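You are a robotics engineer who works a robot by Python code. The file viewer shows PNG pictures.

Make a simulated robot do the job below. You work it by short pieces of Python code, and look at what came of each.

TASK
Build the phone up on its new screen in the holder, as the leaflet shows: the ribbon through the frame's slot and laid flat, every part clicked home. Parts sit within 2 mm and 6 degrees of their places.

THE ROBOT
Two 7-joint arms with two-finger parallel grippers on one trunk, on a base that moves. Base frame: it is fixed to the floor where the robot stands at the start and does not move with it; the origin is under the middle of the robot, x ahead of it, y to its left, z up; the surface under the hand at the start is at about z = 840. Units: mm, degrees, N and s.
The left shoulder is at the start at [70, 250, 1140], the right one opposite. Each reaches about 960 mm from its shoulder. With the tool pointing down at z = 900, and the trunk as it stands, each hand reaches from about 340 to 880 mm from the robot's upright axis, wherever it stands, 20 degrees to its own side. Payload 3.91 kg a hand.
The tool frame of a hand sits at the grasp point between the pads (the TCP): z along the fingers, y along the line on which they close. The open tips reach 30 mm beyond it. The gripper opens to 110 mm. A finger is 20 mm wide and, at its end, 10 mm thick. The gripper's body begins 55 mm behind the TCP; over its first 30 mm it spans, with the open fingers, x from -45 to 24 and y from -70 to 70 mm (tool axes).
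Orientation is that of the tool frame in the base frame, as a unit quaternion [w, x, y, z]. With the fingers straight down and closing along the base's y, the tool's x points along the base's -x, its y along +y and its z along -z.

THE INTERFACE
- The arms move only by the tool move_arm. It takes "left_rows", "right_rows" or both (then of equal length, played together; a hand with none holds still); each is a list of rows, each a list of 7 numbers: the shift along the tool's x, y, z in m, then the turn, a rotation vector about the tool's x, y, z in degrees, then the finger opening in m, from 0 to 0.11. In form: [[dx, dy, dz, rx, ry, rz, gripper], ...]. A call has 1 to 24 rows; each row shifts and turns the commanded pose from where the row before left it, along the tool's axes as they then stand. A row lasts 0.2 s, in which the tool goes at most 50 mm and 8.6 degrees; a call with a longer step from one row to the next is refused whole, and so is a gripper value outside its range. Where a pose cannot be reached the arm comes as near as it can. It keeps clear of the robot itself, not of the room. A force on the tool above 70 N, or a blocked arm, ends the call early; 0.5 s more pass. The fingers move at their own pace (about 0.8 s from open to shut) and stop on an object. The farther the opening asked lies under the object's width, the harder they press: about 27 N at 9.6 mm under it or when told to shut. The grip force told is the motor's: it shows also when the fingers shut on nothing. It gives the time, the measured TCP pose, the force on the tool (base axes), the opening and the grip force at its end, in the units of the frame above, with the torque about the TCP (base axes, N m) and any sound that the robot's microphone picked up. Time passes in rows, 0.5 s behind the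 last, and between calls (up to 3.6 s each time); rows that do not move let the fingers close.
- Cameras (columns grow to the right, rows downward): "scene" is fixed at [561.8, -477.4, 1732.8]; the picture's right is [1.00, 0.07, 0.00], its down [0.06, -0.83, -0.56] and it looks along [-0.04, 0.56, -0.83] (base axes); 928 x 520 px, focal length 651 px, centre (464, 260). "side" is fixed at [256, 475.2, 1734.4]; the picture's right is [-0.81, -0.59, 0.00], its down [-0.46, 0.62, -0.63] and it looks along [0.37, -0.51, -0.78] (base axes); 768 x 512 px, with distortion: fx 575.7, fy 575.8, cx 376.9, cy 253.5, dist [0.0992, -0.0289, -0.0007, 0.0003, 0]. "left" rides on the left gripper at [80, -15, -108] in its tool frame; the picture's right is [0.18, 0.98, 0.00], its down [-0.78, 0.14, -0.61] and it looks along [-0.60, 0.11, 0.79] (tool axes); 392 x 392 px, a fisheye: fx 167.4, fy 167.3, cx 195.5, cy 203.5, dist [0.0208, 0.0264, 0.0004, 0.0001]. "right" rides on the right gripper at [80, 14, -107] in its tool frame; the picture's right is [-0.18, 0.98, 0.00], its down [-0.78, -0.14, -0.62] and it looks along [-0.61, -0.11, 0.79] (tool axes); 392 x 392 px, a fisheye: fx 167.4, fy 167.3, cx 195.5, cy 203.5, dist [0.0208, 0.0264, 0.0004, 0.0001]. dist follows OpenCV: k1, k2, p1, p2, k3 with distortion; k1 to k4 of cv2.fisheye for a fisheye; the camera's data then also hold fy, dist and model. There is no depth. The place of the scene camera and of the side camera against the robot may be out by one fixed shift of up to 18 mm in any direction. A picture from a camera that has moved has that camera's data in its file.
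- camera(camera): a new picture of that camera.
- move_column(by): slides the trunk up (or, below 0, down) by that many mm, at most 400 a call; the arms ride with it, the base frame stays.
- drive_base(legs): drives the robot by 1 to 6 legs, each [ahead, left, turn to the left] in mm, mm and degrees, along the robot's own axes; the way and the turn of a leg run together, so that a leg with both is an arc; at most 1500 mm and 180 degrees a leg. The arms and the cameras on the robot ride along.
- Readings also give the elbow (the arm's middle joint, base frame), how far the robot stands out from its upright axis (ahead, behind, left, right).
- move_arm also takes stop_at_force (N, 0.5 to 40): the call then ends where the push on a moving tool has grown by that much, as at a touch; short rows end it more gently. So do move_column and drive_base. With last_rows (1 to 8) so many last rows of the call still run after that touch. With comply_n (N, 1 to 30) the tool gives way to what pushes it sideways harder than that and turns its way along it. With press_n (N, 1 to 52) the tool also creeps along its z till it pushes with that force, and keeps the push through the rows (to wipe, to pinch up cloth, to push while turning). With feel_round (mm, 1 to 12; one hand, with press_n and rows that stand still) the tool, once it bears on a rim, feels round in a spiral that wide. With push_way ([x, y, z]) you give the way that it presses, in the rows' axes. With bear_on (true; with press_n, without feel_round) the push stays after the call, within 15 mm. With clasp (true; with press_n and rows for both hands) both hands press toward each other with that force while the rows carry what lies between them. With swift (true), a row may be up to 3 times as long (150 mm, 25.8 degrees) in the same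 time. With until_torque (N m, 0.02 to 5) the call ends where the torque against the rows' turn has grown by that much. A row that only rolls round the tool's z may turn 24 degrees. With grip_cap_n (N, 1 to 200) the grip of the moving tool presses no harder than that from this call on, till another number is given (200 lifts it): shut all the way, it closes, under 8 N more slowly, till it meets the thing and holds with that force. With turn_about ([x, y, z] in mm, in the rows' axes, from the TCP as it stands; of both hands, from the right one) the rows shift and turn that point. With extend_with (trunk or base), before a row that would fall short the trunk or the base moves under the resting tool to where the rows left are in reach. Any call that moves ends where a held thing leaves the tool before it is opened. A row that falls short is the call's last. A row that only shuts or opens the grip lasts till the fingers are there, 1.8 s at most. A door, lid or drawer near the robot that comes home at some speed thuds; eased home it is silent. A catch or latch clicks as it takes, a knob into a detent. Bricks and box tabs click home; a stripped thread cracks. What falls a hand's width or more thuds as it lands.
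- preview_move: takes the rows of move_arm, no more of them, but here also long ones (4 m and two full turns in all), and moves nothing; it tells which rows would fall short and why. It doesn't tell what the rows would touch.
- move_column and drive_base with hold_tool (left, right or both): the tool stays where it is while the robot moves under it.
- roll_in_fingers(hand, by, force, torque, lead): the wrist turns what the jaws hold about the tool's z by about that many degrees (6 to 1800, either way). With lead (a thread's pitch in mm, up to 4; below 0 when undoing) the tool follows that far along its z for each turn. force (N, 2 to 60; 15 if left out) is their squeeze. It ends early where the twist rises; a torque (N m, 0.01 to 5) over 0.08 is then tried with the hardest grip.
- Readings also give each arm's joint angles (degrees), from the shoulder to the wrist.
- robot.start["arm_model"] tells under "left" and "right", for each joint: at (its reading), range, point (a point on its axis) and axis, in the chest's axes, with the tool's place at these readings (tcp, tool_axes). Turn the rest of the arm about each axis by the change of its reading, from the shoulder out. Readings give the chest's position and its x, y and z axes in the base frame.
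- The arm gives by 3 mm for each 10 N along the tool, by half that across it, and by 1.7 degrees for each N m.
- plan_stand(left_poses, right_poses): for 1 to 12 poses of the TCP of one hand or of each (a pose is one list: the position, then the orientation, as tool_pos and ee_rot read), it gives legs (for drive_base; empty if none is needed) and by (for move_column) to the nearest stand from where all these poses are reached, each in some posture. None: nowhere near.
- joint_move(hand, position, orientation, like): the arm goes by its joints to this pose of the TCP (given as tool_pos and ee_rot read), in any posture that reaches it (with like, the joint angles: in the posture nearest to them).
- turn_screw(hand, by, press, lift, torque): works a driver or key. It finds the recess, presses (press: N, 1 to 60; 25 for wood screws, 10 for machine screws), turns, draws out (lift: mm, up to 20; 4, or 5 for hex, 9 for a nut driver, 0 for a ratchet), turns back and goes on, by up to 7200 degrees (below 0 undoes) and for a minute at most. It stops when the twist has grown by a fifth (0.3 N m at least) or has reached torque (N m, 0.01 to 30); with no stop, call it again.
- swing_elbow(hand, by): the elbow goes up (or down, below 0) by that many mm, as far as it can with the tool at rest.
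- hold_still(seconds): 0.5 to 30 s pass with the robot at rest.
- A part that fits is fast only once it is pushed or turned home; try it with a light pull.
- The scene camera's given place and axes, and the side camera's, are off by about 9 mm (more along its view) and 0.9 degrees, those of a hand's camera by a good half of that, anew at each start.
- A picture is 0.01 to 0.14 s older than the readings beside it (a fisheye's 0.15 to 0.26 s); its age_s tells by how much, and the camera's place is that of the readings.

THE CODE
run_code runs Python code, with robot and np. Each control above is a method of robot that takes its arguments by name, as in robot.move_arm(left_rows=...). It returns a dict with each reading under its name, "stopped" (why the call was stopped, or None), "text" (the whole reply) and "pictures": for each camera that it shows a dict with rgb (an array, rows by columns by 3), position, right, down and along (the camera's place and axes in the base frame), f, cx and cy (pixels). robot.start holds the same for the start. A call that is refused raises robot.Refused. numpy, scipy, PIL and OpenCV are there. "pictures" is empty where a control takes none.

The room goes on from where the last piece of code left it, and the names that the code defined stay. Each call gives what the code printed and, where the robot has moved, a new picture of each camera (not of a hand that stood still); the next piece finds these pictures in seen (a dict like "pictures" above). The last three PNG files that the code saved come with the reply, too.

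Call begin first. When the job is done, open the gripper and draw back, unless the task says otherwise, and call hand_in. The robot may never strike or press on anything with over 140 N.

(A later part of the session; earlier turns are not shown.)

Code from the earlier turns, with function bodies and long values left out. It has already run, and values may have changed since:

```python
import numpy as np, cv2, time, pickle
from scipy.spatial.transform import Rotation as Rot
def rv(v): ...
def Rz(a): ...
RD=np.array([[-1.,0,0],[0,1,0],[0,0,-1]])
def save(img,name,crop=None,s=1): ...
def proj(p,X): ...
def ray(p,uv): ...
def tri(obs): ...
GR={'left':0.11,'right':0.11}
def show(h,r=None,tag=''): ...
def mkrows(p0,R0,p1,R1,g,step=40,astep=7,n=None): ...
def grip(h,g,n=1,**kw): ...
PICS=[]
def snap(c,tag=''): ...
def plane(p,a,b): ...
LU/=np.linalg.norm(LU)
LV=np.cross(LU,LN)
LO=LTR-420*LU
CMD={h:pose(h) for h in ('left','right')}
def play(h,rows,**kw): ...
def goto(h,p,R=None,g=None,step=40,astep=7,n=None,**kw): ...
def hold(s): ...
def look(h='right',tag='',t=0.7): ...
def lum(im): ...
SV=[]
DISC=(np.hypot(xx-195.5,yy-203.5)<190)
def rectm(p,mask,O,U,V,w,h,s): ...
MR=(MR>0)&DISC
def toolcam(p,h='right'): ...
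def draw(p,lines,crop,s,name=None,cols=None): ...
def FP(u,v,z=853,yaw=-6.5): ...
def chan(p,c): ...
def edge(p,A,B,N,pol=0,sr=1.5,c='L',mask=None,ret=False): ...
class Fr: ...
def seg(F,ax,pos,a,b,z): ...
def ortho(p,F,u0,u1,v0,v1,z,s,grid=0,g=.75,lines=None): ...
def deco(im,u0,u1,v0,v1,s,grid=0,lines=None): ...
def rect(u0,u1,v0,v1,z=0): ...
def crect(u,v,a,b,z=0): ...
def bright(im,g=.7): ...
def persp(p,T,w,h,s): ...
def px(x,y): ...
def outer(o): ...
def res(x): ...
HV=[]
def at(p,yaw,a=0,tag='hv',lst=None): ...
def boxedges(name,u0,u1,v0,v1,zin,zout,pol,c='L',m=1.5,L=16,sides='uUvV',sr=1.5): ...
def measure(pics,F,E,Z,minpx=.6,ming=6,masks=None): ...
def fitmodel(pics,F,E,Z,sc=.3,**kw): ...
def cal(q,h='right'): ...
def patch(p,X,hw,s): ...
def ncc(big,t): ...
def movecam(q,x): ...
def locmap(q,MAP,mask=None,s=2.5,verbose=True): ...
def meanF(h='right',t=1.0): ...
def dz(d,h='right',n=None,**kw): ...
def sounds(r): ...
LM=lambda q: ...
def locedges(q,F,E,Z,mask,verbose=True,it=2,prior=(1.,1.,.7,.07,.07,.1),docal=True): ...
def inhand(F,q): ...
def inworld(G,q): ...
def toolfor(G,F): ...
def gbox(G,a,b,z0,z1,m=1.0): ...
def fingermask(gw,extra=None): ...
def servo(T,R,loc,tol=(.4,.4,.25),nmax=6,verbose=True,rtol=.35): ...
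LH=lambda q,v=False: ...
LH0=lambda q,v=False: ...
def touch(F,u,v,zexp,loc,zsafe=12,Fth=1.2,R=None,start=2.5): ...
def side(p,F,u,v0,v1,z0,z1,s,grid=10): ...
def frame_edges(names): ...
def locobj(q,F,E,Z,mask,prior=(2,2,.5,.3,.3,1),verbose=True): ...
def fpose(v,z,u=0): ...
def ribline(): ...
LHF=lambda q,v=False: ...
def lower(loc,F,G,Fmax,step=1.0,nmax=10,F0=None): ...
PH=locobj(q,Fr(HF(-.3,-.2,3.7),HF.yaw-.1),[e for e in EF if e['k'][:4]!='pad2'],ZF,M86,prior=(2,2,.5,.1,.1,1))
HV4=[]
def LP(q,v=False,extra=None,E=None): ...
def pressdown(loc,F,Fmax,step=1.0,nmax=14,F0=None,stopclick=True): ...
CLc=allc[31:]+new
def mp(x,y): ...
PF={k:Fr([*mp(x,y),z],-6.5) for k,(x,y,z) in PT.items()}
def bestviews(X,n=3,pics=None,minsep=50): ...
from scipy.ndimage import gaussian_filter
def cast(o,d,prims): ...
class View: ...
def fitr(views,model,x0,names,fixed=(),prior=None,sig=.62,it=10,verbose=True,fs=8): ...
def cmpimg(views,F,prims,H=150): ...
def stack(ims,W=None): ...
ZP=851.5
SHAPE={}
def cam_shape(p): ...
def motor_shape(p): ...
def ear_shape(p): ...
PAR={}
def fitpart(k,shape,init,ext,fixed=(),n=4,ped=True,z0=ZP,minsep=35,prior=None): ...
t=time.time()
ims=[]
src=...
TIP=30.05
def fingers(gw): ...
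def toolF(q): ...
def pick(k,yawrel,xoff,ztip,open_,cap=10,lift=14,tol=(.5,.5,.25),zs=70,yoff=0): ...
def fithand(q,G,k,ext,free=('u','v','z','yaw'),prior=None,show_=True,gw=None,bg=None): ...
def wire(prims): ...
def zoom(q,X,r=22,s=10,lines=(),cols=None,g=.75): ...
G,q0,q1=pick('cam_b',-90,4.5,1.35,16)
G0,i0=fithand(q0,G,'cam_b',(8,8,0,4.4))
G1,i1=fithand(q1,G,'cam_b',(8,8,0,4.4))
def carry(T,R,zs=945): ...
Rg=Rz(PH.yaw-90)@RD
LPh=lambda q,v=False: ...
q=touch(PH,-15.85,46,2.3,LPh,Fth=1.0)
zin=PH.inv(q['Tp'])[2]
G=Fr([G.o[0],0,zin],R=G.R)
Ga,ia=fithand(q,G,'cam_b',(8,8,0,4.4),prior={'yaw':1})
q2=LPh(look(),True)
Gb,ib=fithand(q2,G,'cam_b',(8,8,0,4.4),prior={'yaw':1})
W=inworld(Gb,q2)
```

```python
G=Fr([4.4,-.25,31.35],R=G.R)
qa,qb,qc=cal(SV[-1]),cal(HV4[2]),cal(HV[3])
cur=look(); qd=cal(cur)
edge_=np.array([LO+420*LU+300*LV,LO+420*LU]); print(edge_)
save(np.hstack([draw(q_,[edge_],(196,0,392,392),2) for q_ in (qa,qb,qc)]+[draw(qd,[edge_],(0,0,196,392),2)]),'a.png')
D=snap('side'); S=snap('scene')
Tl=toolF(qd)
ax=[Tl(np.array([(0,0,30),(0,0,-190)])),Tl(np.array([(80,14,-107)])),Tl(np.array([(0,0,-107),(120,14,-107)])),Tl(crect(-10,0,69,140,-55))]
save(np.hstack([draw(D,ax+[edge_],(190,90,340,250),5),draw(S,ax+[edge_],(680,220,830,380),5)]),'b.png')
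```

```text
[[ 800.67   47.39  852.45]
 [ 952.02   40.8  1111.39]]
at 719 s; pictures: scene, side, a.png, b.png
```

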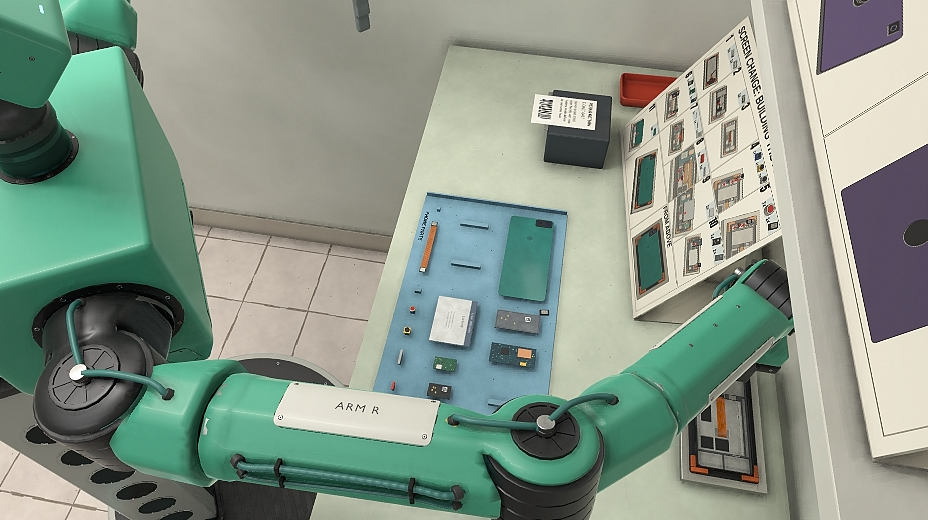

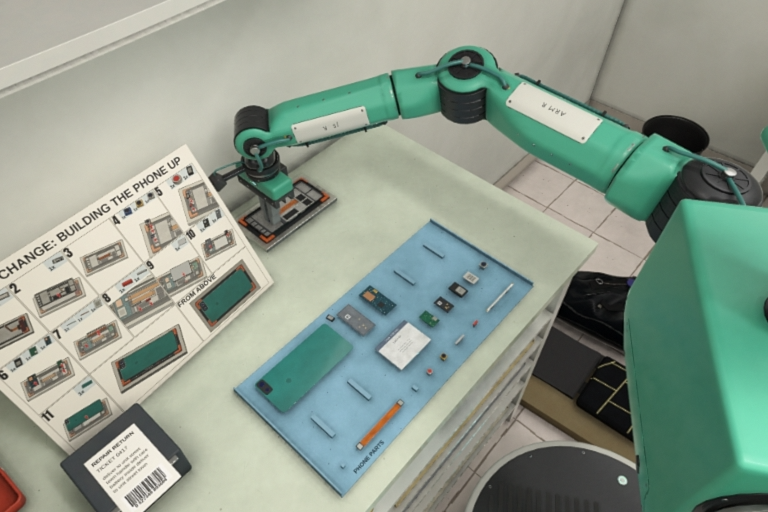

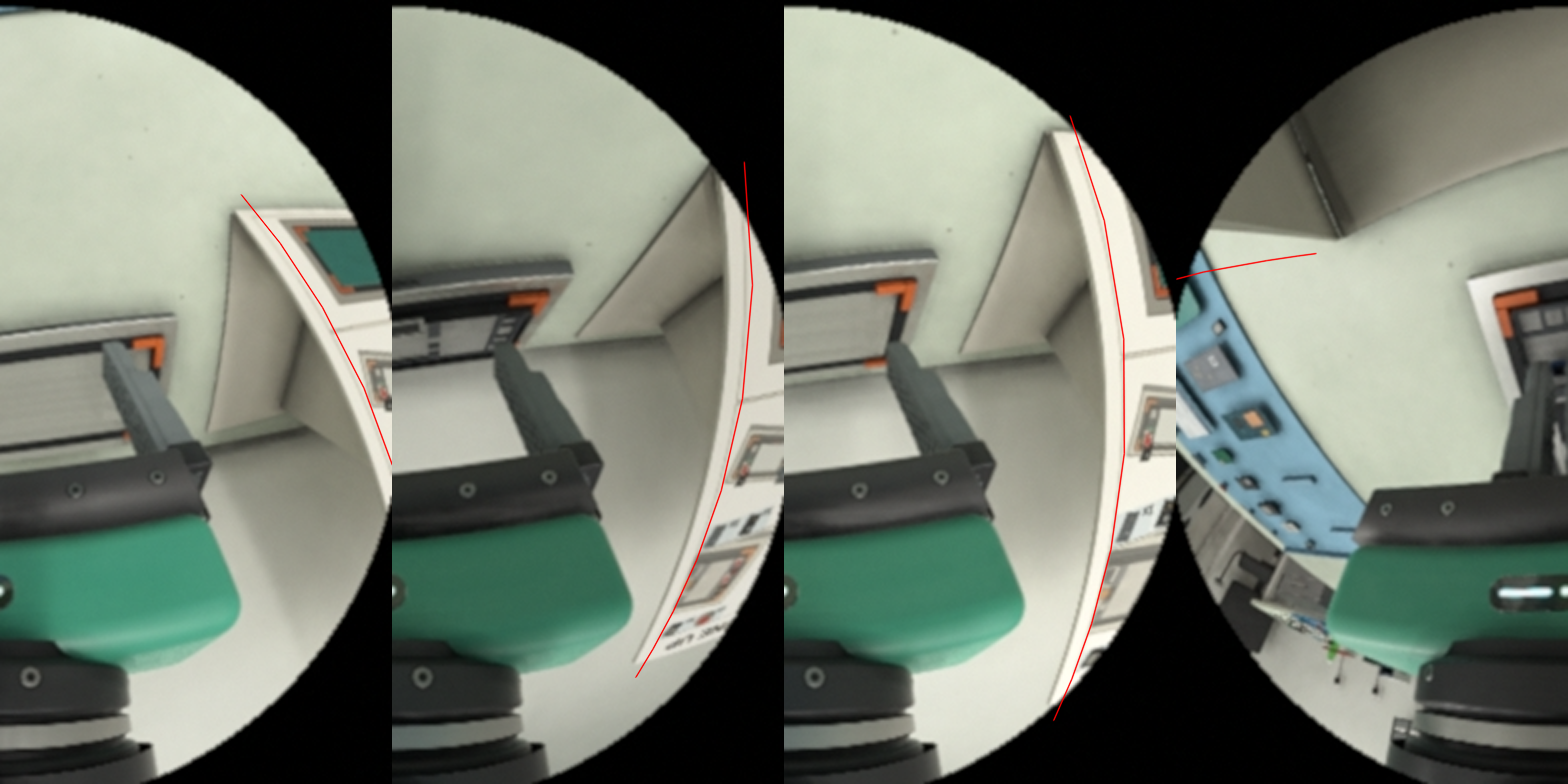

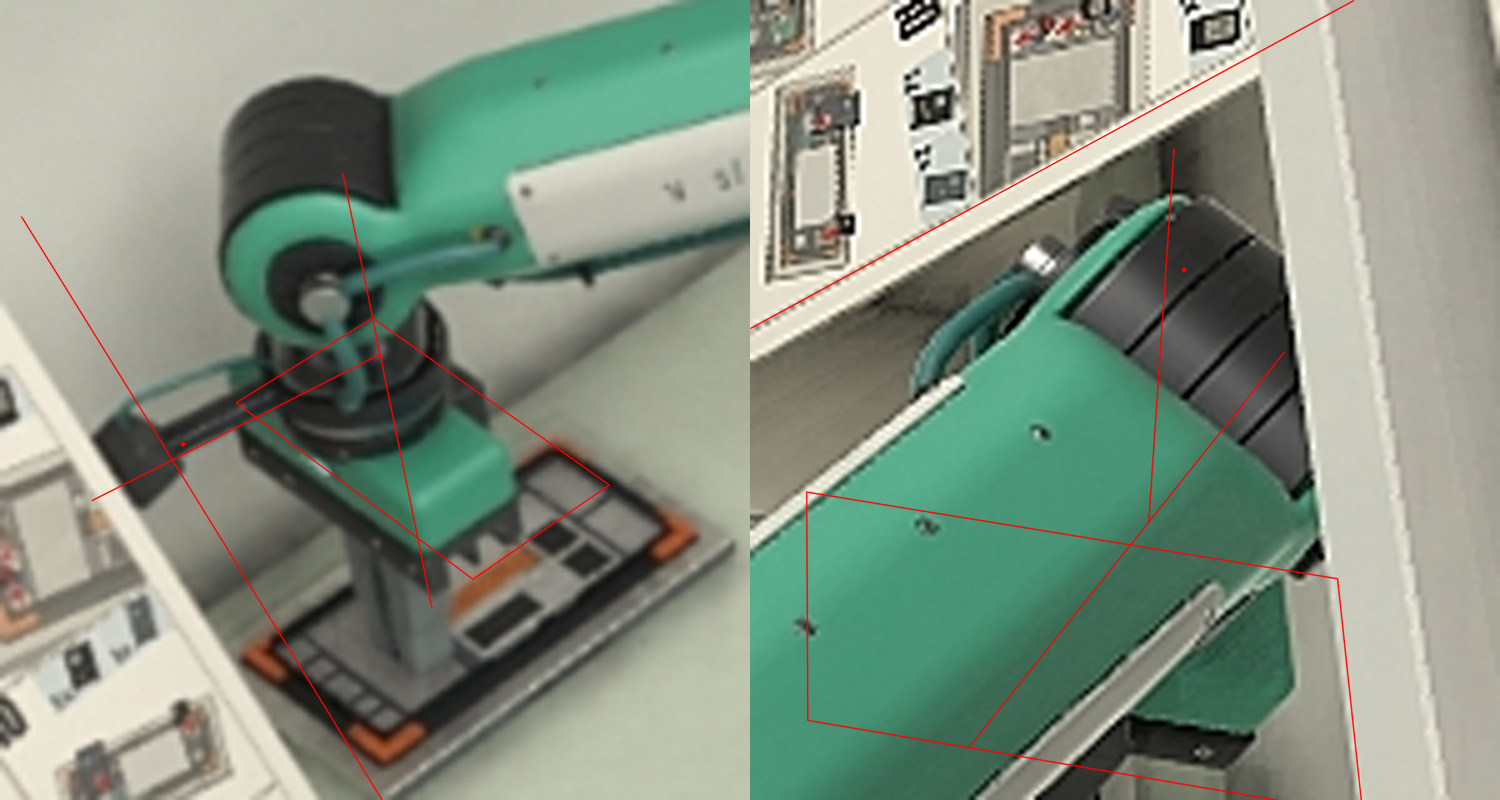

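```python
B_,e=tri([(qa,[312.3,105.3]),(qb,[355.8,82.8]),(qc,[328.8,65.3]),(qd,[81.8,118.3])]); print('bottom corner',B_,e)
pl=[plane(qa,[312.3,105.3],[389,252]),plane(qb,[355.8,82.8],[316.3,330]),plane(qc,[328.8,65.3],[329,350]),plane(qd,[81.8,118.3],[16,114])]
N_=np.array([p_[0] for p_ in pl]); dvec=np.linalg.svd(N_)[2][2]; dvec*=np.sign(dvec[2]); print(dvec,N_@dvec)
LE0,LEd=B_,dvec
for z in (950,1000,1050,1100): print(LE0+LEd*(z-LE0[2])/LEd[2])
LEu=np.array([.08,1,0]); LEu-=LEd*(LEu@LEd); LEu/=np.linalg.norm(LEu)
HULL=np.array([(x,y,z) for x in (68,108) for y in (-4,32) for z in (-140,-96)]+[(x,y,z) for x in(-45,24) for y in(-70,70) for z in(-55,-85)]+[(60,14,-155),(90,14,-152)],float)
def clear(T,R):
    P_=np.array(T)+HULL@R.T; out=[]
    for grp in (P_[:8],P_[8:16],P_[16:]):
        w=np.random.RandomState(0).dirichlet(np.ones(len(grp))*.15,3000); Q=np.vstack([grp,w@grp])-LE0
        a=np.clip(Q@LEd,0,310); b=np.clip(Q@LEu,0,420); out.append(np.linalg.norm(Q-a[:,None]*LEd-b[:,None]*LEu,axis=1).min())
    return np.array(out)
print('now',clear(qd['Tp'],qd['TR']))
for nm,u in (('motor',-27.9),('blue',-15.85),('yel',13.1),('silver',27.1)):
    for z in (2,12): print(nm,z,clear(PH(u,68,TIP+z),Rg),clear(PH(u,72.5,TIP+z),Rz(PH.yaw)@RD))
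```

```text
bottom corner [812.88  48.5  842.3 ] [0.25, 1.22, 0.55, 0.22]
[ 0.49 -0.02  0.87] [ 0. -0. -0. -0.]
[873.08  45.81 950.  ]
[ 901.03   44.56 1000.  ]
[ 928.97   43.31 1050.  ]
[ 956.92   42.06 1100.  ]
now [ 0.18 76.01 14.53]
motor 2 [ 0.05 53.96  0.03] [61.23  4.39 90.65]
motor 12 [ 0.   54.19  4.91] [65.06  5.03 94.48]
blue 2 [ 0.79 53.94  9.83] [54.2  10.75 83.41]
blue 12 [ 0.01 54.52  4.98] [57.61  6.88 86.96]
yel 2 [26.05 54.49 35.1 ] [43.52 35.36 69.5 ]
yel 12 [21.17 54.41 30.25] [45.05 30.59 72.05]
silver 2 [38.26 55.45 47.32] [42.93 47.52 65.28]
silver 12 [33.38 55.34 42.46] [43.18 42.71 67.1 ]
at 719 s; pictures: none, as the robot has not moved
```

```python
goto('right',CMD['right'][0]+Rz(PH.yaw)@[30,-45,0],step=10)
S=snap('scene'); S0=robot.start['pictures']['scene']
a0,a1=lum(S0['rgb'])[40:230,640:760],lum(S['rgb'])[40:230,640:760]; print('leaflet shift px',cv2.phaseCorrelate(a0,a1))
F0_=meanF(t=1.5); p,R=toolfor(G,Fr(PH(16,3,2.0),PH.yaw)); q=servo(p,Rg,LPh,tol=(1,1,.6),rtol=.6)
q,d=lower(LPh,PH,G,.8,F0=F0_,nmax=5); Wb=inworld(G,q)
r=grip('right',18,n=3); dz(25,n=3); q=LP(look(),True)
def fitloose(qs,F,k,ext,free=('u','v','yaw'),prior=None,static=None,H=200):
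    pr=SHAPE[k](PAR[k]); vs=[View(q,F,ext,mask=fingermask(q['gw']),margin=3,static=static) for q in qs]
    def model(p): return Fr(F(p['u'],p['v'],p['z']),R=F.R@rv([p['rx'],p['ry'],p['yaw']])),pr
    names=['u','v','z','yaw','rx','ry']; p=fitr(vs,model,[0]*6,names,[n for n in names if n not in free],prior=prior); Fn=model(p)[0]
    return Fn,cmpimg(vs,Fn,pr,H=H)
goto('right',CMD['right'][0]+Rz(PH.yaw)@[0,-22,-15],step=10); q=LP(look(),True)
Wb,i1=fitloose([q],Fr([*Wb.o[:2],PH.o[2]],PH.yaw),'cam_b',(8,8,0,4.4)); print(PH.inv(Wb.o),Wb.yaw-PH.yaw)
dz(50,n=3); goto('right',PH(-170,-40,110))
for y in (-140,-186,-230,-276.4): goto('right',CMD['right'][0],Rz(y)@RD)
show('right'); Rb=Rz(PH.yaw-270)@RD
goto('right',PH(16,-1,TIP+50),Rb,step=25); goto('right',PH(16,-1,TIP+10),step=15); show('right'); q=LP(look(),True)
Wb2,i2=fitloose([q],Wb,'cam_b',(8,8,0,4.4)); print(PH.inv(Wb2.o),Wb2.yaw-PH.yaw)
save(np.hstack([i1,i2,ortho(q,PH,-40,40,-85,85,0,5,10,lines=[crect(-15.85,72.55,8.5,8.5),crect(-27.9,72.5,10.6,10.6),crect(27.1,72.5,13.6,13.6)])]),'a.png')
```

```text
leaflet shift px ((0.30666947609460493, -0.71372550630565), 0.9503811190952087)
  servo 0 err [ 2.46 -4.04 -9.56] rot [-0.1  -0.24  0.29]
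  servo 1 err [ 0.22  0.81 -0.53] rot [-0.1  -0.24  0.3 ]
  part [15.84  2.12  2.5 ] yaw -0.05 F [ 0.22  0.07 -0.1 ] T [-0.02, 0.04, -0.01] []
  part [15.82  2.62  1.28] yaw -0.05 F [ 0.66  0.1  -0.07] T [0.01, 0.01, 0.01] []
  part [16.03  2.35  0.7 ] yaw -0.07 F [-0.02 -0.09  2.26] T [-0.03, -0.05, 0.0] []
 loc n 48 (u 25) med 0.111 local [16.84 -1.21 56.73] corr [ 0.45 -1.1   0.13  0.01 -0.    0.13] cmd-Tp [-1.31  1.66 -4.54]
 loc n 56 (u 26) med 0.101 local [ 16.39 -23.15  40.57] corr [-0.13 -0.78  0.38 -0.    0.01  0.08] cmd-Tp [-0.88  1.52 -3.33]
 fit rms 3.3 {'u': -0.1, 'v': -0.22, 'yaw': -2.31}
[15.93  2.13 -0.01] -2.311877052001927
 right p [ 747.4 -128.9  968.4] rot [ 0.13  0.13 83.51] F [ 0.8 -0.6  0.3] w 18.2 g 0.0 |  right joints allow a turn about the tool's z of: [10.0, -330.0]
 right p [ 937.  -110.6  898.1] rot [-0.13  0.   83.27] F [ 0.3 -0.2 -0.2] w 18.2 g 0.0 |  right joints allow a turn about the tool's z of: [40.0, -300.0]
 loc n 47 (u 27) med 0.124 local [16.68 -3.14 43.6 ] corr [-0.29 -0.72  0.62  0.02  0.01 -0.01] cmd-Tp [-0.43  2.21 -3.55]
 fit rms 3.9 {'u': 0.17, 'v': -0.67, 'yaw': -3.05}
[16.07  1.45 -0.01] -5.356917722405079
at 746 s; pictures: scene, right, side, a.png
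```

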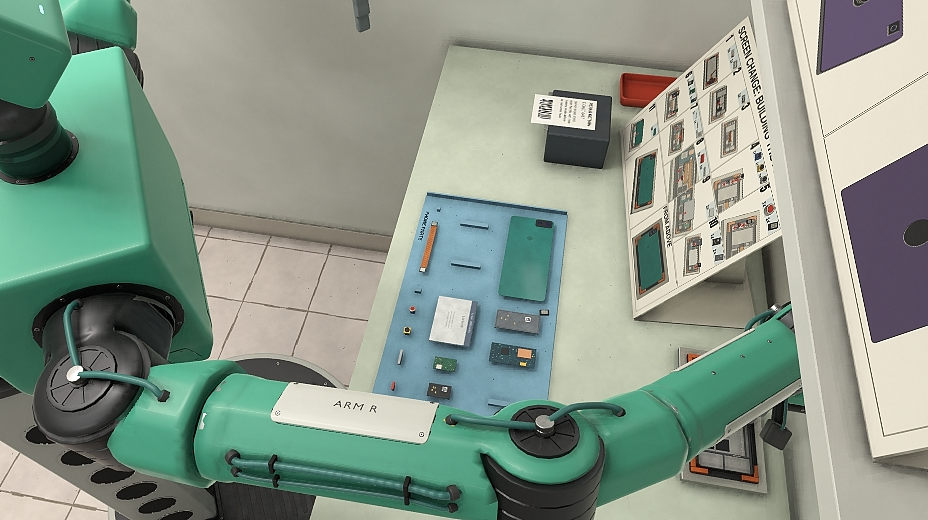

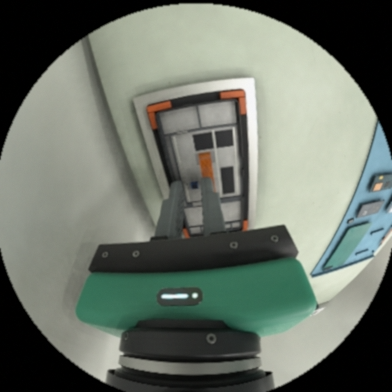

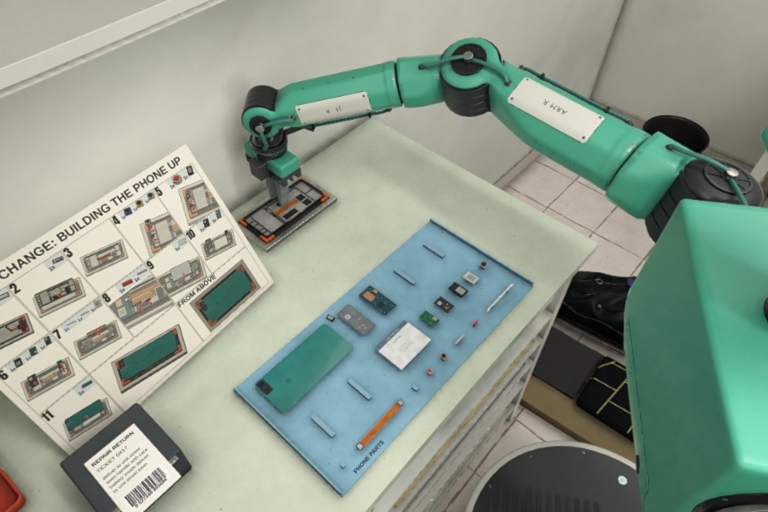

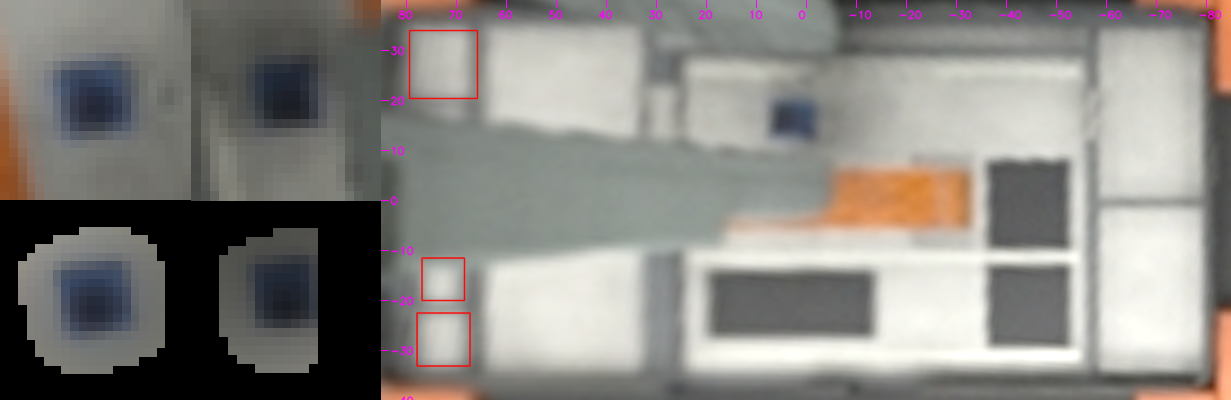

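```python
S=snap('scene')
def shiftof(A,B,box):
    x0,y0,x1,y1=box; a,b=[cv2.GaussianBlur(lum(p['rgb'])[y0:y1,x0:x1],(0,0),1).astype(np.float32) for p in(A,B)]
    return cv2.findTransformECC(a,b,np.eye(2,3,dtype=np.float32),cv2.MOTION_TRANSLATION,(3,80,1e-6))[1][:,2]
for nm,bx in dict(leafTop=(700,50,750,150),leafRight=(700,170,770,240),leafBot=(630,150,670,290),printer=(530,90,610,170),tray=(615,70,660,110),shelf=(815,10,920,90)).items(): print(nm,shiftof(S0,S,bx))
D=snap('side'); D0=robot.start['pictures']['side']
for nm,bx in dict(leafTop=(100,160,190,230),leafL=(10,290,90,380),printer=(80,430,180,500),bag=(580,280,660,340)).items(): print('side',nm,shiftof(D0,D,bx))
```

```text
leafTop [ 0.11 -0.76]
leafRight [ 0.75 -0.93]
leafBot [ 0.48 -0.51]
printer [-0.04 -0.08]
tray [-0.34 -0.22]
shelf [ 0.02 -0.01]
side leafTop [-1.47  0.37]
side leafL [-1.22  0.76]
side printer [0.03 0.  ]
Traceback (most recent call last):
  File "code59", line 8, in <module>
    for nm,bx in dict(leafTop=(100,160,190,230),leafL=(10,290,90,380),printer=(80,430,180,500),bag=(580,280,660,340)).items(): print('side',nm,shiftof(D0,D,bx))
                                                                                                                                               ~~~~~~~^^^^^^^^^
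  File "code59", line 5, in shiftof
    return cv2.findTransformECC(a,b,np.eye(2,3,dtype=np.float32),cv2.MOTION_TRANSLATION,(3,80,1e-6))[1][:,2]
           ~~~~~~~~~~~~~~~~~~~~^^^^^^^^^^^^^^^^^^^^^^^^^^^^^^^^^^^^^^^^^^^^^^^^^^^^^^^^^^^^^^^^^^^^^
cv2.error: OpenCV(4.12.0) /io/opencv/modules/video/src/ecc.cpp:574: error: (-7:Iterations do not converge) NaN encountered. in function 'findTransformECC'
at 746 s; pictures: none, as the robot has not moved
```

```python
src = r'''
_rs=np.random.RandomState(0); HP=np.vstack([np.vstack([g,_rs.dirichlet(np.ones(len(g))*.15,500)@g]) for g in (HULL[:8],HULL[8:16],HULL[16:])])
WALLU=[88.]
def clr(T,R):
    Q=np.vstack([np.array(T)+HP@R.T,np.array(T)-190*R[:,2]]); r=np.r_[np.zeros(len(HP)),62]; W=PH.inv(Q)[:,0]+r; Q=Q-LE0
    a=np.clip(Q@LEd,0,310); b=np.clip(Q@LEu,0,420); return (np.linalg.norm(Q-a[:,None]*LEd-b[:,None]*LEu,axis=1)-r).min(),WALLU[0]-W.max()
def goto(h,p,R=None,g=None,step=40,astep=7,n=None,guard=4,**kw):
    p0,R0=CMD[h]; p=np.array(p,float)
    if R is None: R=R0
    if h=='right' and max(p0[0],p[0])>680:
        w=Rot.from_matrix(R0.T@R).as_rotvec(); c0=min(clr(p0,R0))
        c=np.array([clr(p0+(p-p0)*t,R0@Rot.from_rotvec(w*t).as_matrix()) for t in np.linspace(0,1,13)[1:]]).min(0)
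        assert c.min()>=min(guard,c0-.01),('too near leaflet/wall',c)
    if g is not None: GR[h]=g/1000
    r=play(h,mkrows(p0,R0,p,R,GR[h],step,astep,n),**kw)
    if 'out of reach' in r['text'] or r['stopped']: show(h,tag='NOTE')
    return r
'''
open('h11.py','w').write(src); exec(src)
print(clr(*CMD['right']),[clr(PH(u,68,TIP+z),Rb) for u in(-28,-16,13,27) for z in (2,40)])
Wb=Fr(PH(16.0,1.85,0),PH.yaw); T=Wb(0,0,TIP+2.0)-Rb@[-4.5,-.25,0]
q=servo(T+[0,0,2],Rb,LP,tol=(1,1,.8),rtol=.6); q=servo(T,Rb,LP,tol=(.5,.6,.2),rtol=.6,nmax=8); print(meanF())
grip('right',0,grip_cap_n=10); q0=LPh(look(),True); show('right'); G=inhand(Wb,q0); print(G.o)
dz(10,n=3); q1=LPh(look(),True); show('right')
G=Fr([G.o[0],-.25,G.o[2]],R=Rb.T@PH.R); Ga,ia=fithand(q1,G,'cam_b',(8,8,0,4.4),prior={'yaw':1}); print(Ga.o)
W=inworld(G,q1); save(np.hstack([zoom(q0,Wb.o,20),zoom(q1,W.o,20),zoom(q1,W.o,20,lines=[W(l) for l in wire(SHAPE['cam_b'](PAR['cam_b']))]),np.pad(ia,((0,0),(0,0),(0,0)))]),'a.png')
```

```text
(np.float64(90.16504836089302), np.float64(1.9862204230113036)) [(np.float64(25.905139118454684), np.float64(45.986220423010465)), (np.float64(34.60095522764006), np.float64(45.986220423010415)), (np.float64(22.952248605514527), np.float64(33.98622042301048)), (np.float64(30.292484597942803), np.float64(33.98622042301045)), (np.float64(21.00600546512851), np.float64(4.986220423010479)), (np.float64(23.169695410299056), np.float64(4.986220423010451)), (np.float64(22.80113572151525), np.float64(-9.013779576989435)), (np.float64(22.277524865782482), np.float64(-9.013779576989492))]
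  servo 0 err [-0.86  0.67 -9.64] rot [0.06 0.07 0.33]
  servo 1 err [ 0.05  0.73 -0.31] rot [0.01 0.08 0.32]
  servo 0 err [ 0.04  0.71 -2.44] rot [0.01 0.07 0.34]
  servo 1 err [-0.09  0.18 -0.22] rot [0.03 0.07 0.37]
  servo 2 err [-0.14 -0.1  -0.3 ] rot [0.04 0.07 0.36]
  servo 3 err [-0.15 -0.11 -0.31] rot [0.04 0.07 0.38]
  servo 4 err [-0.15 -0.11 -0.3 ] rot [0.04 0.07 0.37]
  servo 5 err [-0.19 -0.15 -0.13] rot [0.05 0.07 0.43]
[ 0.02 -1.67  2.72]
 loc n 41 (u 22) med 0.082 local [16.89 -2.43 32.19] corr [ 0.54 -1.33  0.    0.02 -0.   -0.02] cmd-Tp [-1.97  2.78 -5.13]
 right p [ 936.7 -110.   886.6] rot [ 0.   -0.38 83.19] F [ 0.8 -0.4  2.9] w 7.1 g 14.4 |  
[-4.18  1.04 32.19]
 loc n 47 (u 28) med 0.093 local [17.13 -1.43 41.01] corr [ 0.26 -1.47  0.54  0.02  0.    0.02] cmd-Tp [-2.32  1.84 -3.95]
 right p [ 937.5 -108.9  896.3] rot [ 0.   -0.25 83.19] F [-0.9  0.1  0. ] w 7.1 g 14.5 |  
 fit rms 4.0 {'u': -0.07, 'v': -0.33, 'z': 0.0, 'yaw': -0.03}
[-3.85 -0.18 32.19]
at 759 s; pictures: scene, right, side, a.png
```

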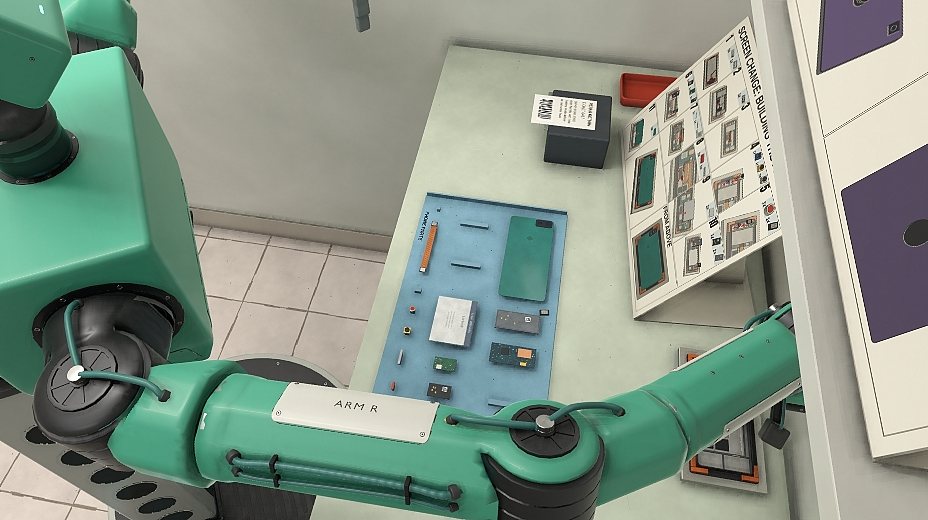

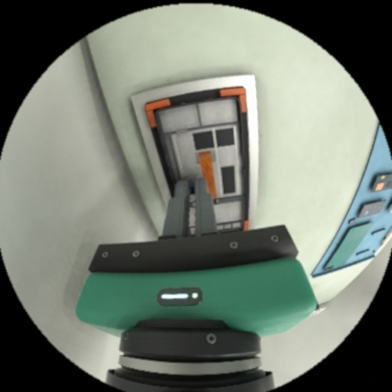

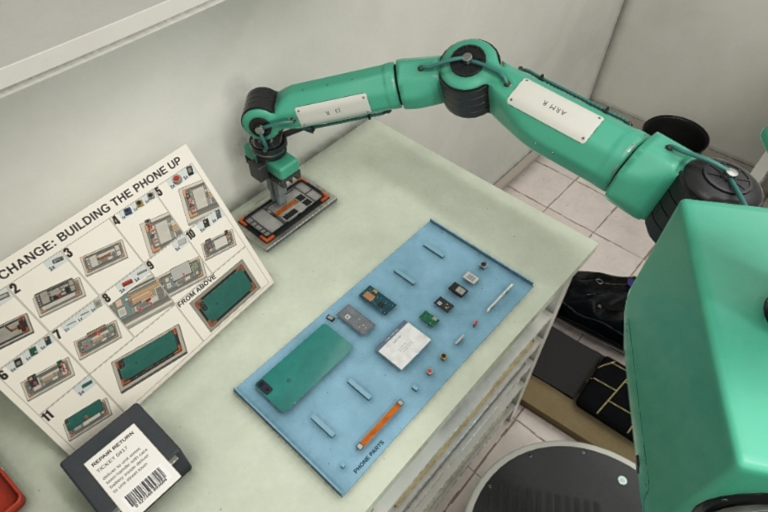

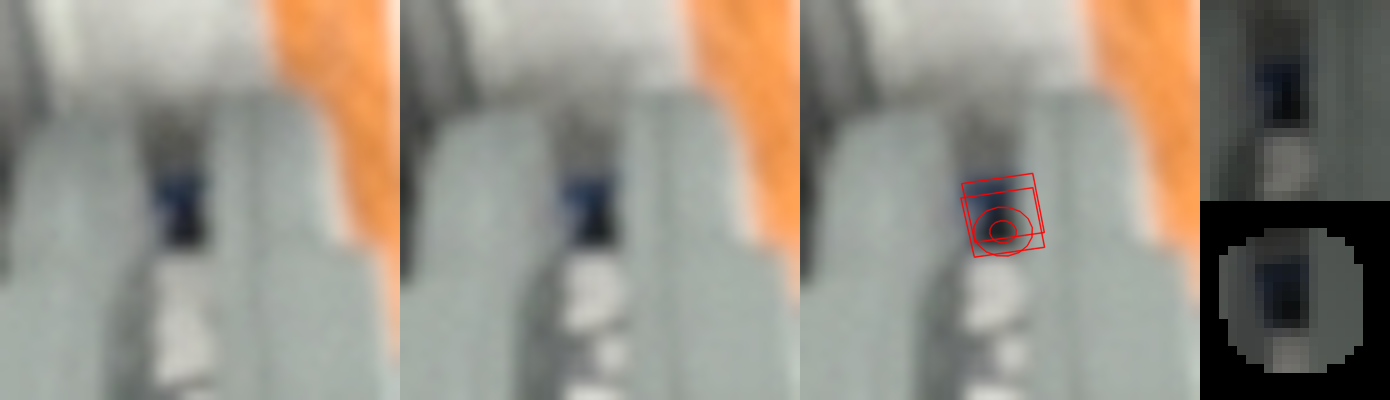

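```python
G=Fr([-4.0,-.25,32.15],R=Rb.T@PH.R)
POS={'cam_b':(-15.84,72.56),'cam_y':(13.1,72.55),'cam_s':(27.07,72.5),'ear':(-1.8,72.53),'motor':(-27.92,72.5),'main':(0.1,48.1),'sub':(17.15,-69.1),'spk':(-17.9,-69.05)}
def aim(k,z,G,du=0,dv=0): return toolfor(G,Fr(PH(POS[k][0]+du,POS[k][1]+dv,z),PH.yaw))
def approach(p,R,loc,up=6):
    goto('right',CMD['right'][0]*[1,1,0]+[0,0,max(CMD['right'][0][2],p[2]+up+4)]); q=loc(look()); off=CMD['right'][0]-q['Tp']
    w=np.degrees(Rot.from_matrix(R@q['TR'].T).as_rotvec()); Rc=rv(w*(np.abs(w)>.25))@CMD['right'][1]
    goto('right',p+off+[0,0,up+4],Rc,step=15); q=loc(look()); goto('right',CMD['right'][0]+p+[0,0,up]-q['Tp'],step=5); q=loc(look()); e=p-q['Tp']; print('approach',e)
    goto('right',CMD['right'][0]+e,step=3)
p,R=aim('cam_b',3.6,G); approach(p,R,LPh,up=3); q=servo(p,R,LPh,tol=(.2,.2,.6),rtol=.6,nmax=8)
F0_=meanF(t=1.5); i0=ortho(q,PH,-37,10,55,88,1,12,5,lines=[crect(*POS['cam_b'],8.5,8.5),crect(*POS['motor'],10.6,10.6),crect(*POS['ear'],15.4,9.5)])
q,d=lower(LPh,PH,G,1.5,F0=F0_,nmax=5,step=.8)
save(np.hstack([i0,ortho(q,PH,-37,10,55,88,1,12,5,lines=[crect(*POS['cam_b'],8.5,8.5),crect(*POS['motor'],10.6,10.6),crect(*POS['ear'],15.4,9.5)])]),'a.png')
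```

```text
approach [-0.09  0.24 -3.05]
  servo 0 err [ 1.16 -0.43 -0.9 ] rot [-0.1   0.01 -0.11]
  servo 1 err [-0.16  0.77  0.18] rot [-0.1   0.   -0.07]
  servo 2 err [-0.1   0.    1.14] rot [-0.11  0.   -0.1 ]
  servo 3 err [-0.16 -0.67 -0.4 ] rot [-0.12  0.01 -0.09]
  servo 4 err [ 0.87 -0.39 -0.45] rot [-0.1   0.01 -0.09]
  servo 5 err [-0.31 -0.24  0.56] rot [-0.11  0.   -0.09]
  servo 6 err [-0.34 -0.2   0.58] rot [-0.11  0.01 -0.07]
  servo 7 err [ 0.4   0.1  -0.39] rot [-0.11  0.01 -0.08]
  part [-16.08  72.21   2.94] yaw 0.09 F [-0.01 -0.13  0.08] T [0.01, 0.0, -0.01] []
  part [-15.95  71.97   1.92] yaw 0.08 F [-0.14 -0.23  0.08] T [0.0, -0.04, 0.01] []
  part [-16.31  71.87   1.24] yaw 0.06 F [ 0.4  -0.19  0.09] T [0.01, -0.03, 0.01] []
  part [-16.75  72.41   0.21] yaw 0.03 F [ 2.38 -0.74  0.29] T [-0.02, -0.04, 0.01] []
  part [-16.57  72.28   0.26] yaw 0.07 F [ 0.32 -0.01  2.39] T [-0.01, -0.02, 0.02] []
at 782 s; pictures: scene, right, side, a.png
```

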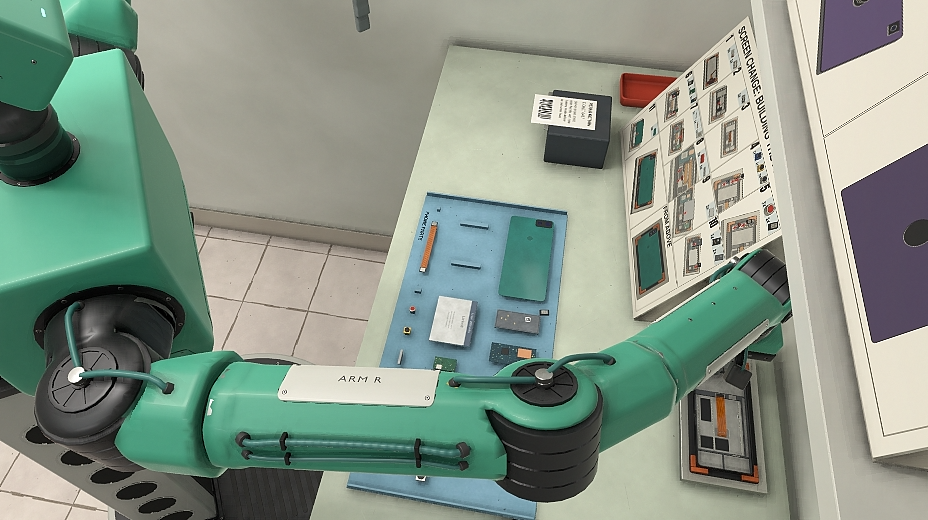

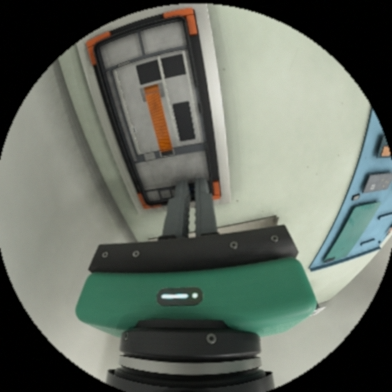

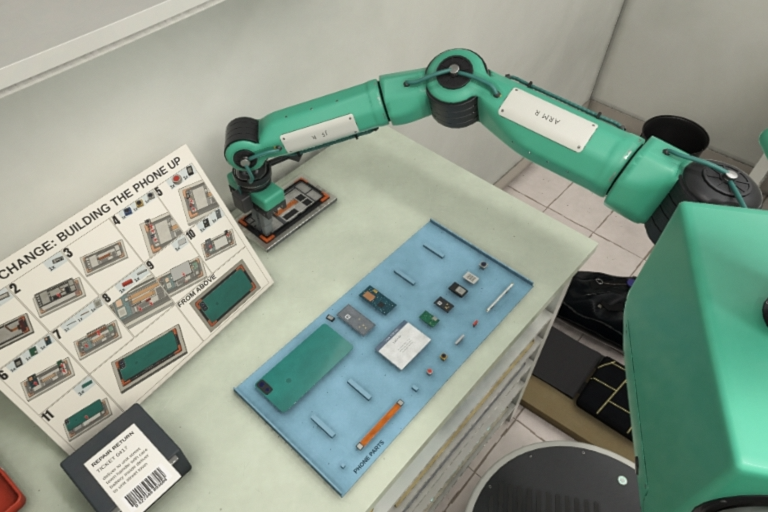

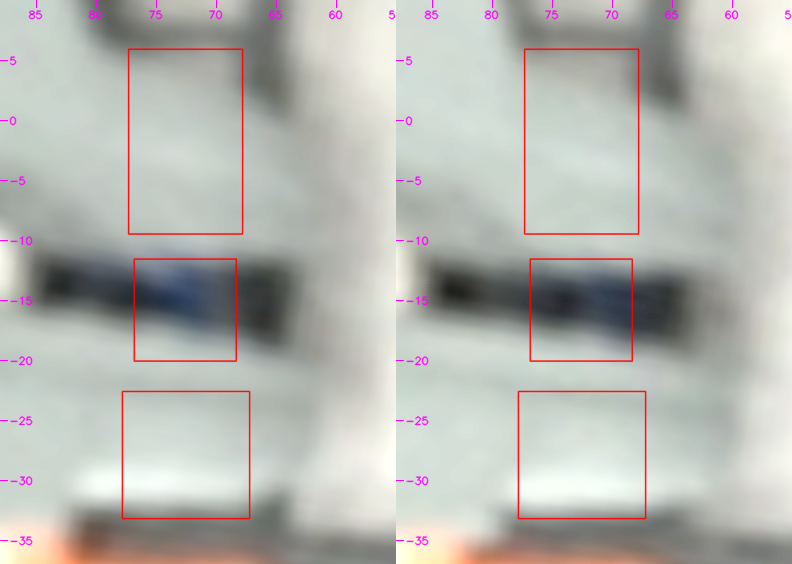

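```python
q,d=lower(LPh,PH,G,6,F0=F0_,nmax=3,step=1)
dz(d+.6); r=grip('right',12,n=3); print(sounds(r)); dz(9,n=2); grip('right',0)
q=servo(PH(-15.84,68,TIP+7),Rb,LP,tol=(.6,.8,1),rtol=.6)
q,d=pressdown(LP,PH,14); dz(d+5,n=2)
```

```text
part [-16.55  72.27   0.26] yaw 0.07 F [0.27 0.21 2.69] T [-0.02, -0.02, -0.01] []
  part [-16.46  72.31   0.1 ] yaw 0.01 F [ 0.01 -0.28  5.89] T [-0.05, -0.06, 0.02] []
  part [-16.45  72.3    0.11] yaw 0.01 F [-0.21 -0.08  6.23] T [-0.02, -0.01, 0.02] []
[]
  servo 0 err [ 1.78 -0.33 -4.31] rot [ 0.21 -0.1  -0.1 ]
  servo 1 err [-0.5  -0.17 -0.23] rot [ 0.22 -0.11 -0.06]
  tip [-15.33  68.03   6.18] F [ 0.12 -0.27 -0.16] T [0.03, -0.01, -0.02] []
  tip [-15.22  67.76   5.17] F [-0.08  0.17 -0.13] T [-0.02, -0.01, 0.01] []
  tip [-15.35  68.46   4.51] F [ 0.01 -0.25  0.59] T [0.0, 0.0, 0.03] []
  tip [-15.22  68.22   4.76] F [0.49 0.   2.66] T [0.02, 0.05, -0.01] ['heard: snap']
at 797 s; pictures: scene, right, side
```

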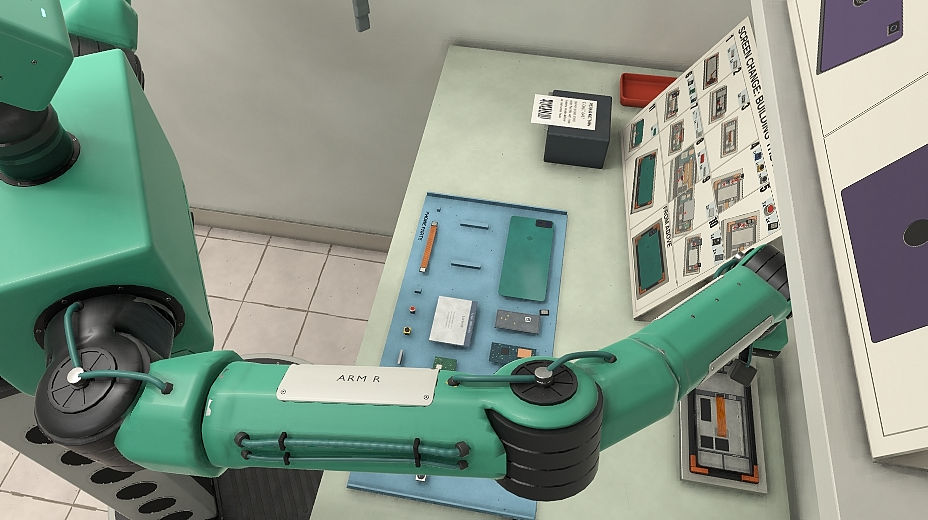

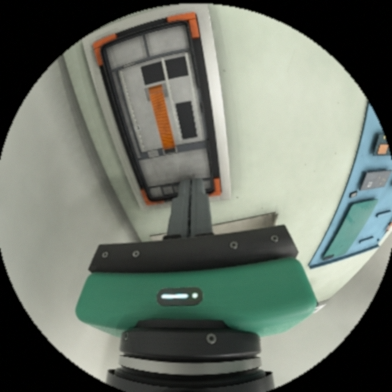

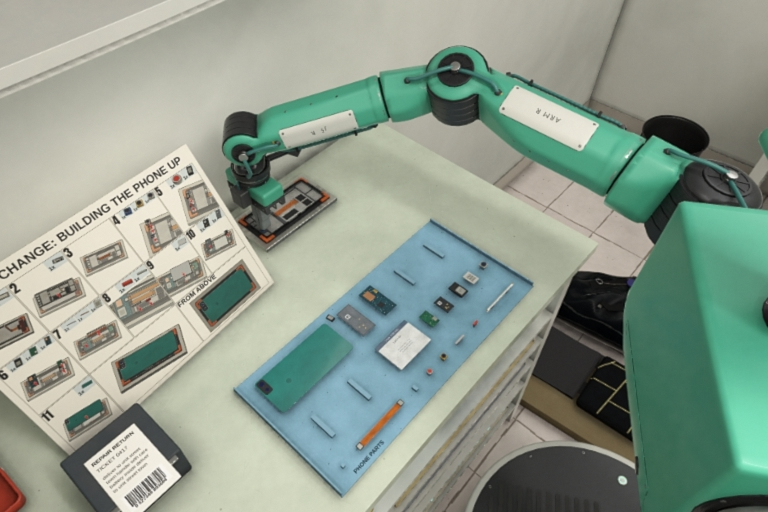

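```python
def leave(zs=945):
    p,R=CMD['right']; l=PH.inv(p)
    if p[2]<PH.o[2]+TIP+16: goto('right',[p[0],p[1],PH.o[2]+TIP+16],step=10); p,R=CMD['right']
    if l[1]>10 or l[0]>0: goto('right',PH(min(l[0],0),min(l[1],0),PH.inv(p)[2]),step=20); p,R=CMD['right']
    goto('right',[p[0],p[1],max(zs,p[2])],step=25); goto('right',[*PH(-170,-40,0)[:2],max(zs,p[2])],step=35)
def spin(y0,y1):
    for y in np.linspace(y0,y1,int(abs(y1-y0)/60)+2)[1:]: goto('right',CMD['right'][0],Rz(y)@RD)
goto('right',PH(-16,45,TIP+14),g=60,step=10); q=LP(look(),True); save(ortho(q,PH,-40,40,40,88,2,10,5),'b.png')
leave(); spin(-276.4,-96.4)
near=[cal(p_) for p_ in PICS if p_['cam']=='right' and p_['tp'][0]>850 and abs(p_['tR'][2,2]+1)<.01]
sel=[]
for p_ in near:
    if all(np.linalg.norm(p_['position']-s_['position'])>14 for s_ in sel): sel.append(p_)
print(len(sel))
def bp(im,m):
    g=lum(im); m=m.astype(float); n=lambda s:cv2.GaussianBlur(g*m,(0,0),s)/(cv2.GaussianBlur(m,(0,0),s)+1e-6); return np.clip((n(1.5)-n(7))/(n(7)+1),-.02,.02)
out=[]
for uw in range(80,125,4):
    A=[]
    for p_ in sel:
        im,ok,_,X_=rectm(p_,MR&fingermask(p_['gw'],[((-90,90),(-45,45),(0,35))]),PH(uw,-260,25),PH.R[:,1],[0,0,1],330,110,.7)
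        ok=cv2.erode(ok.astype(np.uint8),np.ones((9,9),np.uint8))>0; A.append((bp(im,ok),ok))
    num=den=0
    for i in range(len(A)):
        for j in range(i):
            m=A[i][1]&A[j][1]
            if m.sum()>1500 and np.linalg.norm(sel[i]['position']-sel[j]['position'])>30: num+=np.corrcoef(A[i][0][m],A[j][0][m])[0,1]*m.sum(); den+=m.sum()
    out.append((uw,round(num/den,3)))
print(out)
```

```text
loc n 73 (u 33) med 0.086 local [-13.68  42.59  48.21] corr [ 1.04 -1.93  0.93  0.06  0.   -0.11] cmd-Tp [-2.03  2.66 -4.15]
29
[(80, np.float64(0.455)), (84, np.float64(0.428)), (88, np.float64(0.34)), (92, np.float64(0.19)), (96, np.float64(0.067)), (100, np.float64(0.055)), (104, np.float64(0.047)), (108, np.float64(0.041)), (112, np.float64(0.032)), (116, np.float64(0.02)), (120, np.float64(0.017)), (124, np.float64(0.009))]
at 809 s; pictures: scene, right, side, b.png
```

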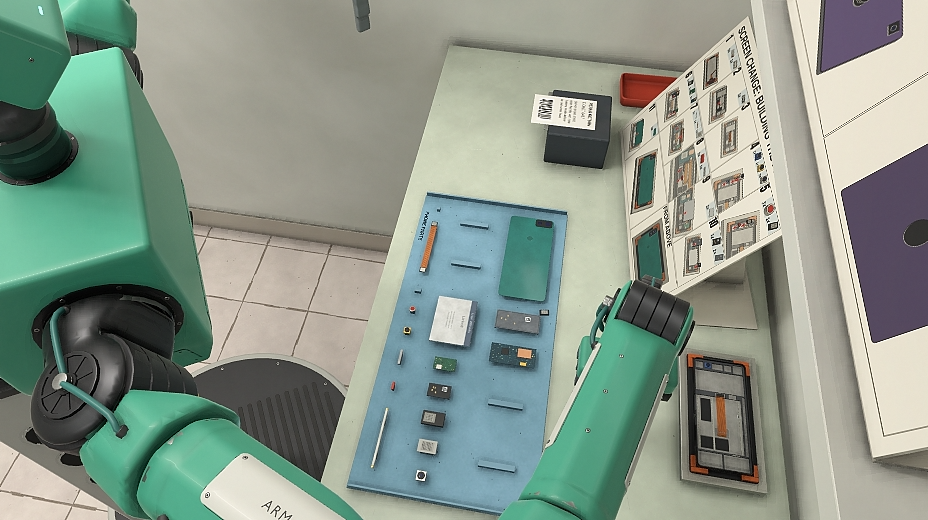

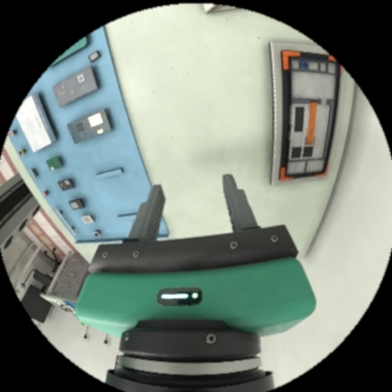

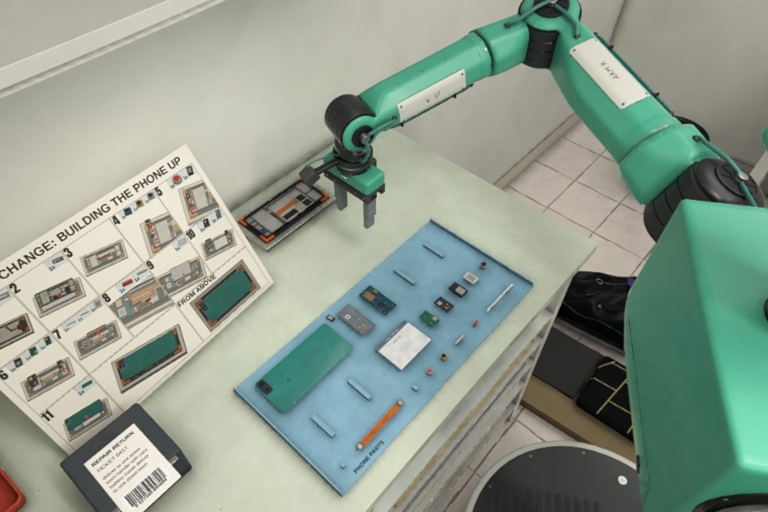

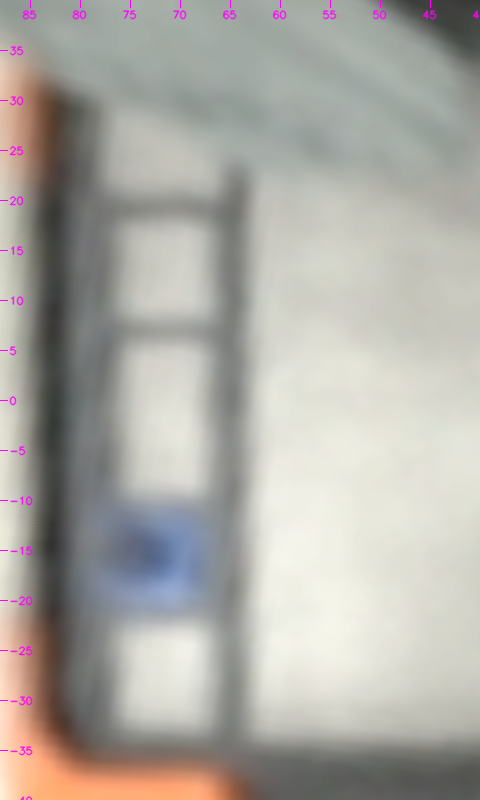

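```python
spin(-96.4,-6.4); Rw=Rz(PH.yaw)@rv([0,-45,0])@RD
goto('right',PH(-40,-160,90),Rw,g=0); goto('right',PH(50,-160,90),step=20); F0_=meanF(t=1.5)
for i in range(30):
    p,_=CMD['right']; play('right',mkrows(p,Rw,p+PH.R[:,0]*1.5,Rw,0.0)); f=meanF(t=.8)-F0_
    if f@PH.R[:,0]<-1.0: break
q=cal(look()); l=PH.inv(q['Tp']+q['TR']@[-10,0,30]); print(i,f,l)
goto('right',PH(-40,-160,90),Rw,guard=-50); goto('right',[700,-150,960],Rz(-50)@RD,g=40); show('right')
# gripper body half-width from its corners in the hand picture
tc=toolcam(q)
for nm,uv in dict(L=(75.5,312),R=(316.5,302),carrL=(87,268),carrR=(299,256)).items():
    d=ray(tc,uv); print(nm,tc['position']+d*(24-tc['position'][0])/d[0])
```

```text
12 [-1.62 -0.04  0.08] [  98.6  -160.66   78.4 ]
 right p [ 700.4 -149.6  962.2] rot [  0.     0.   -50.05] F [ 0.9 -0.7  0.3] w 39.9 g 0.1 |  right joints allow a turn about the tool's z of: [230.0, -110.0]
L [ 24.   -50.42 -99.85]
R [ 24.    53.13 -99.58]
carrL [ 24.   -54.45 -74.41]
carrR [ 24.    53.94 -77.51]
at 839 s; pictures: scene, right, side
```

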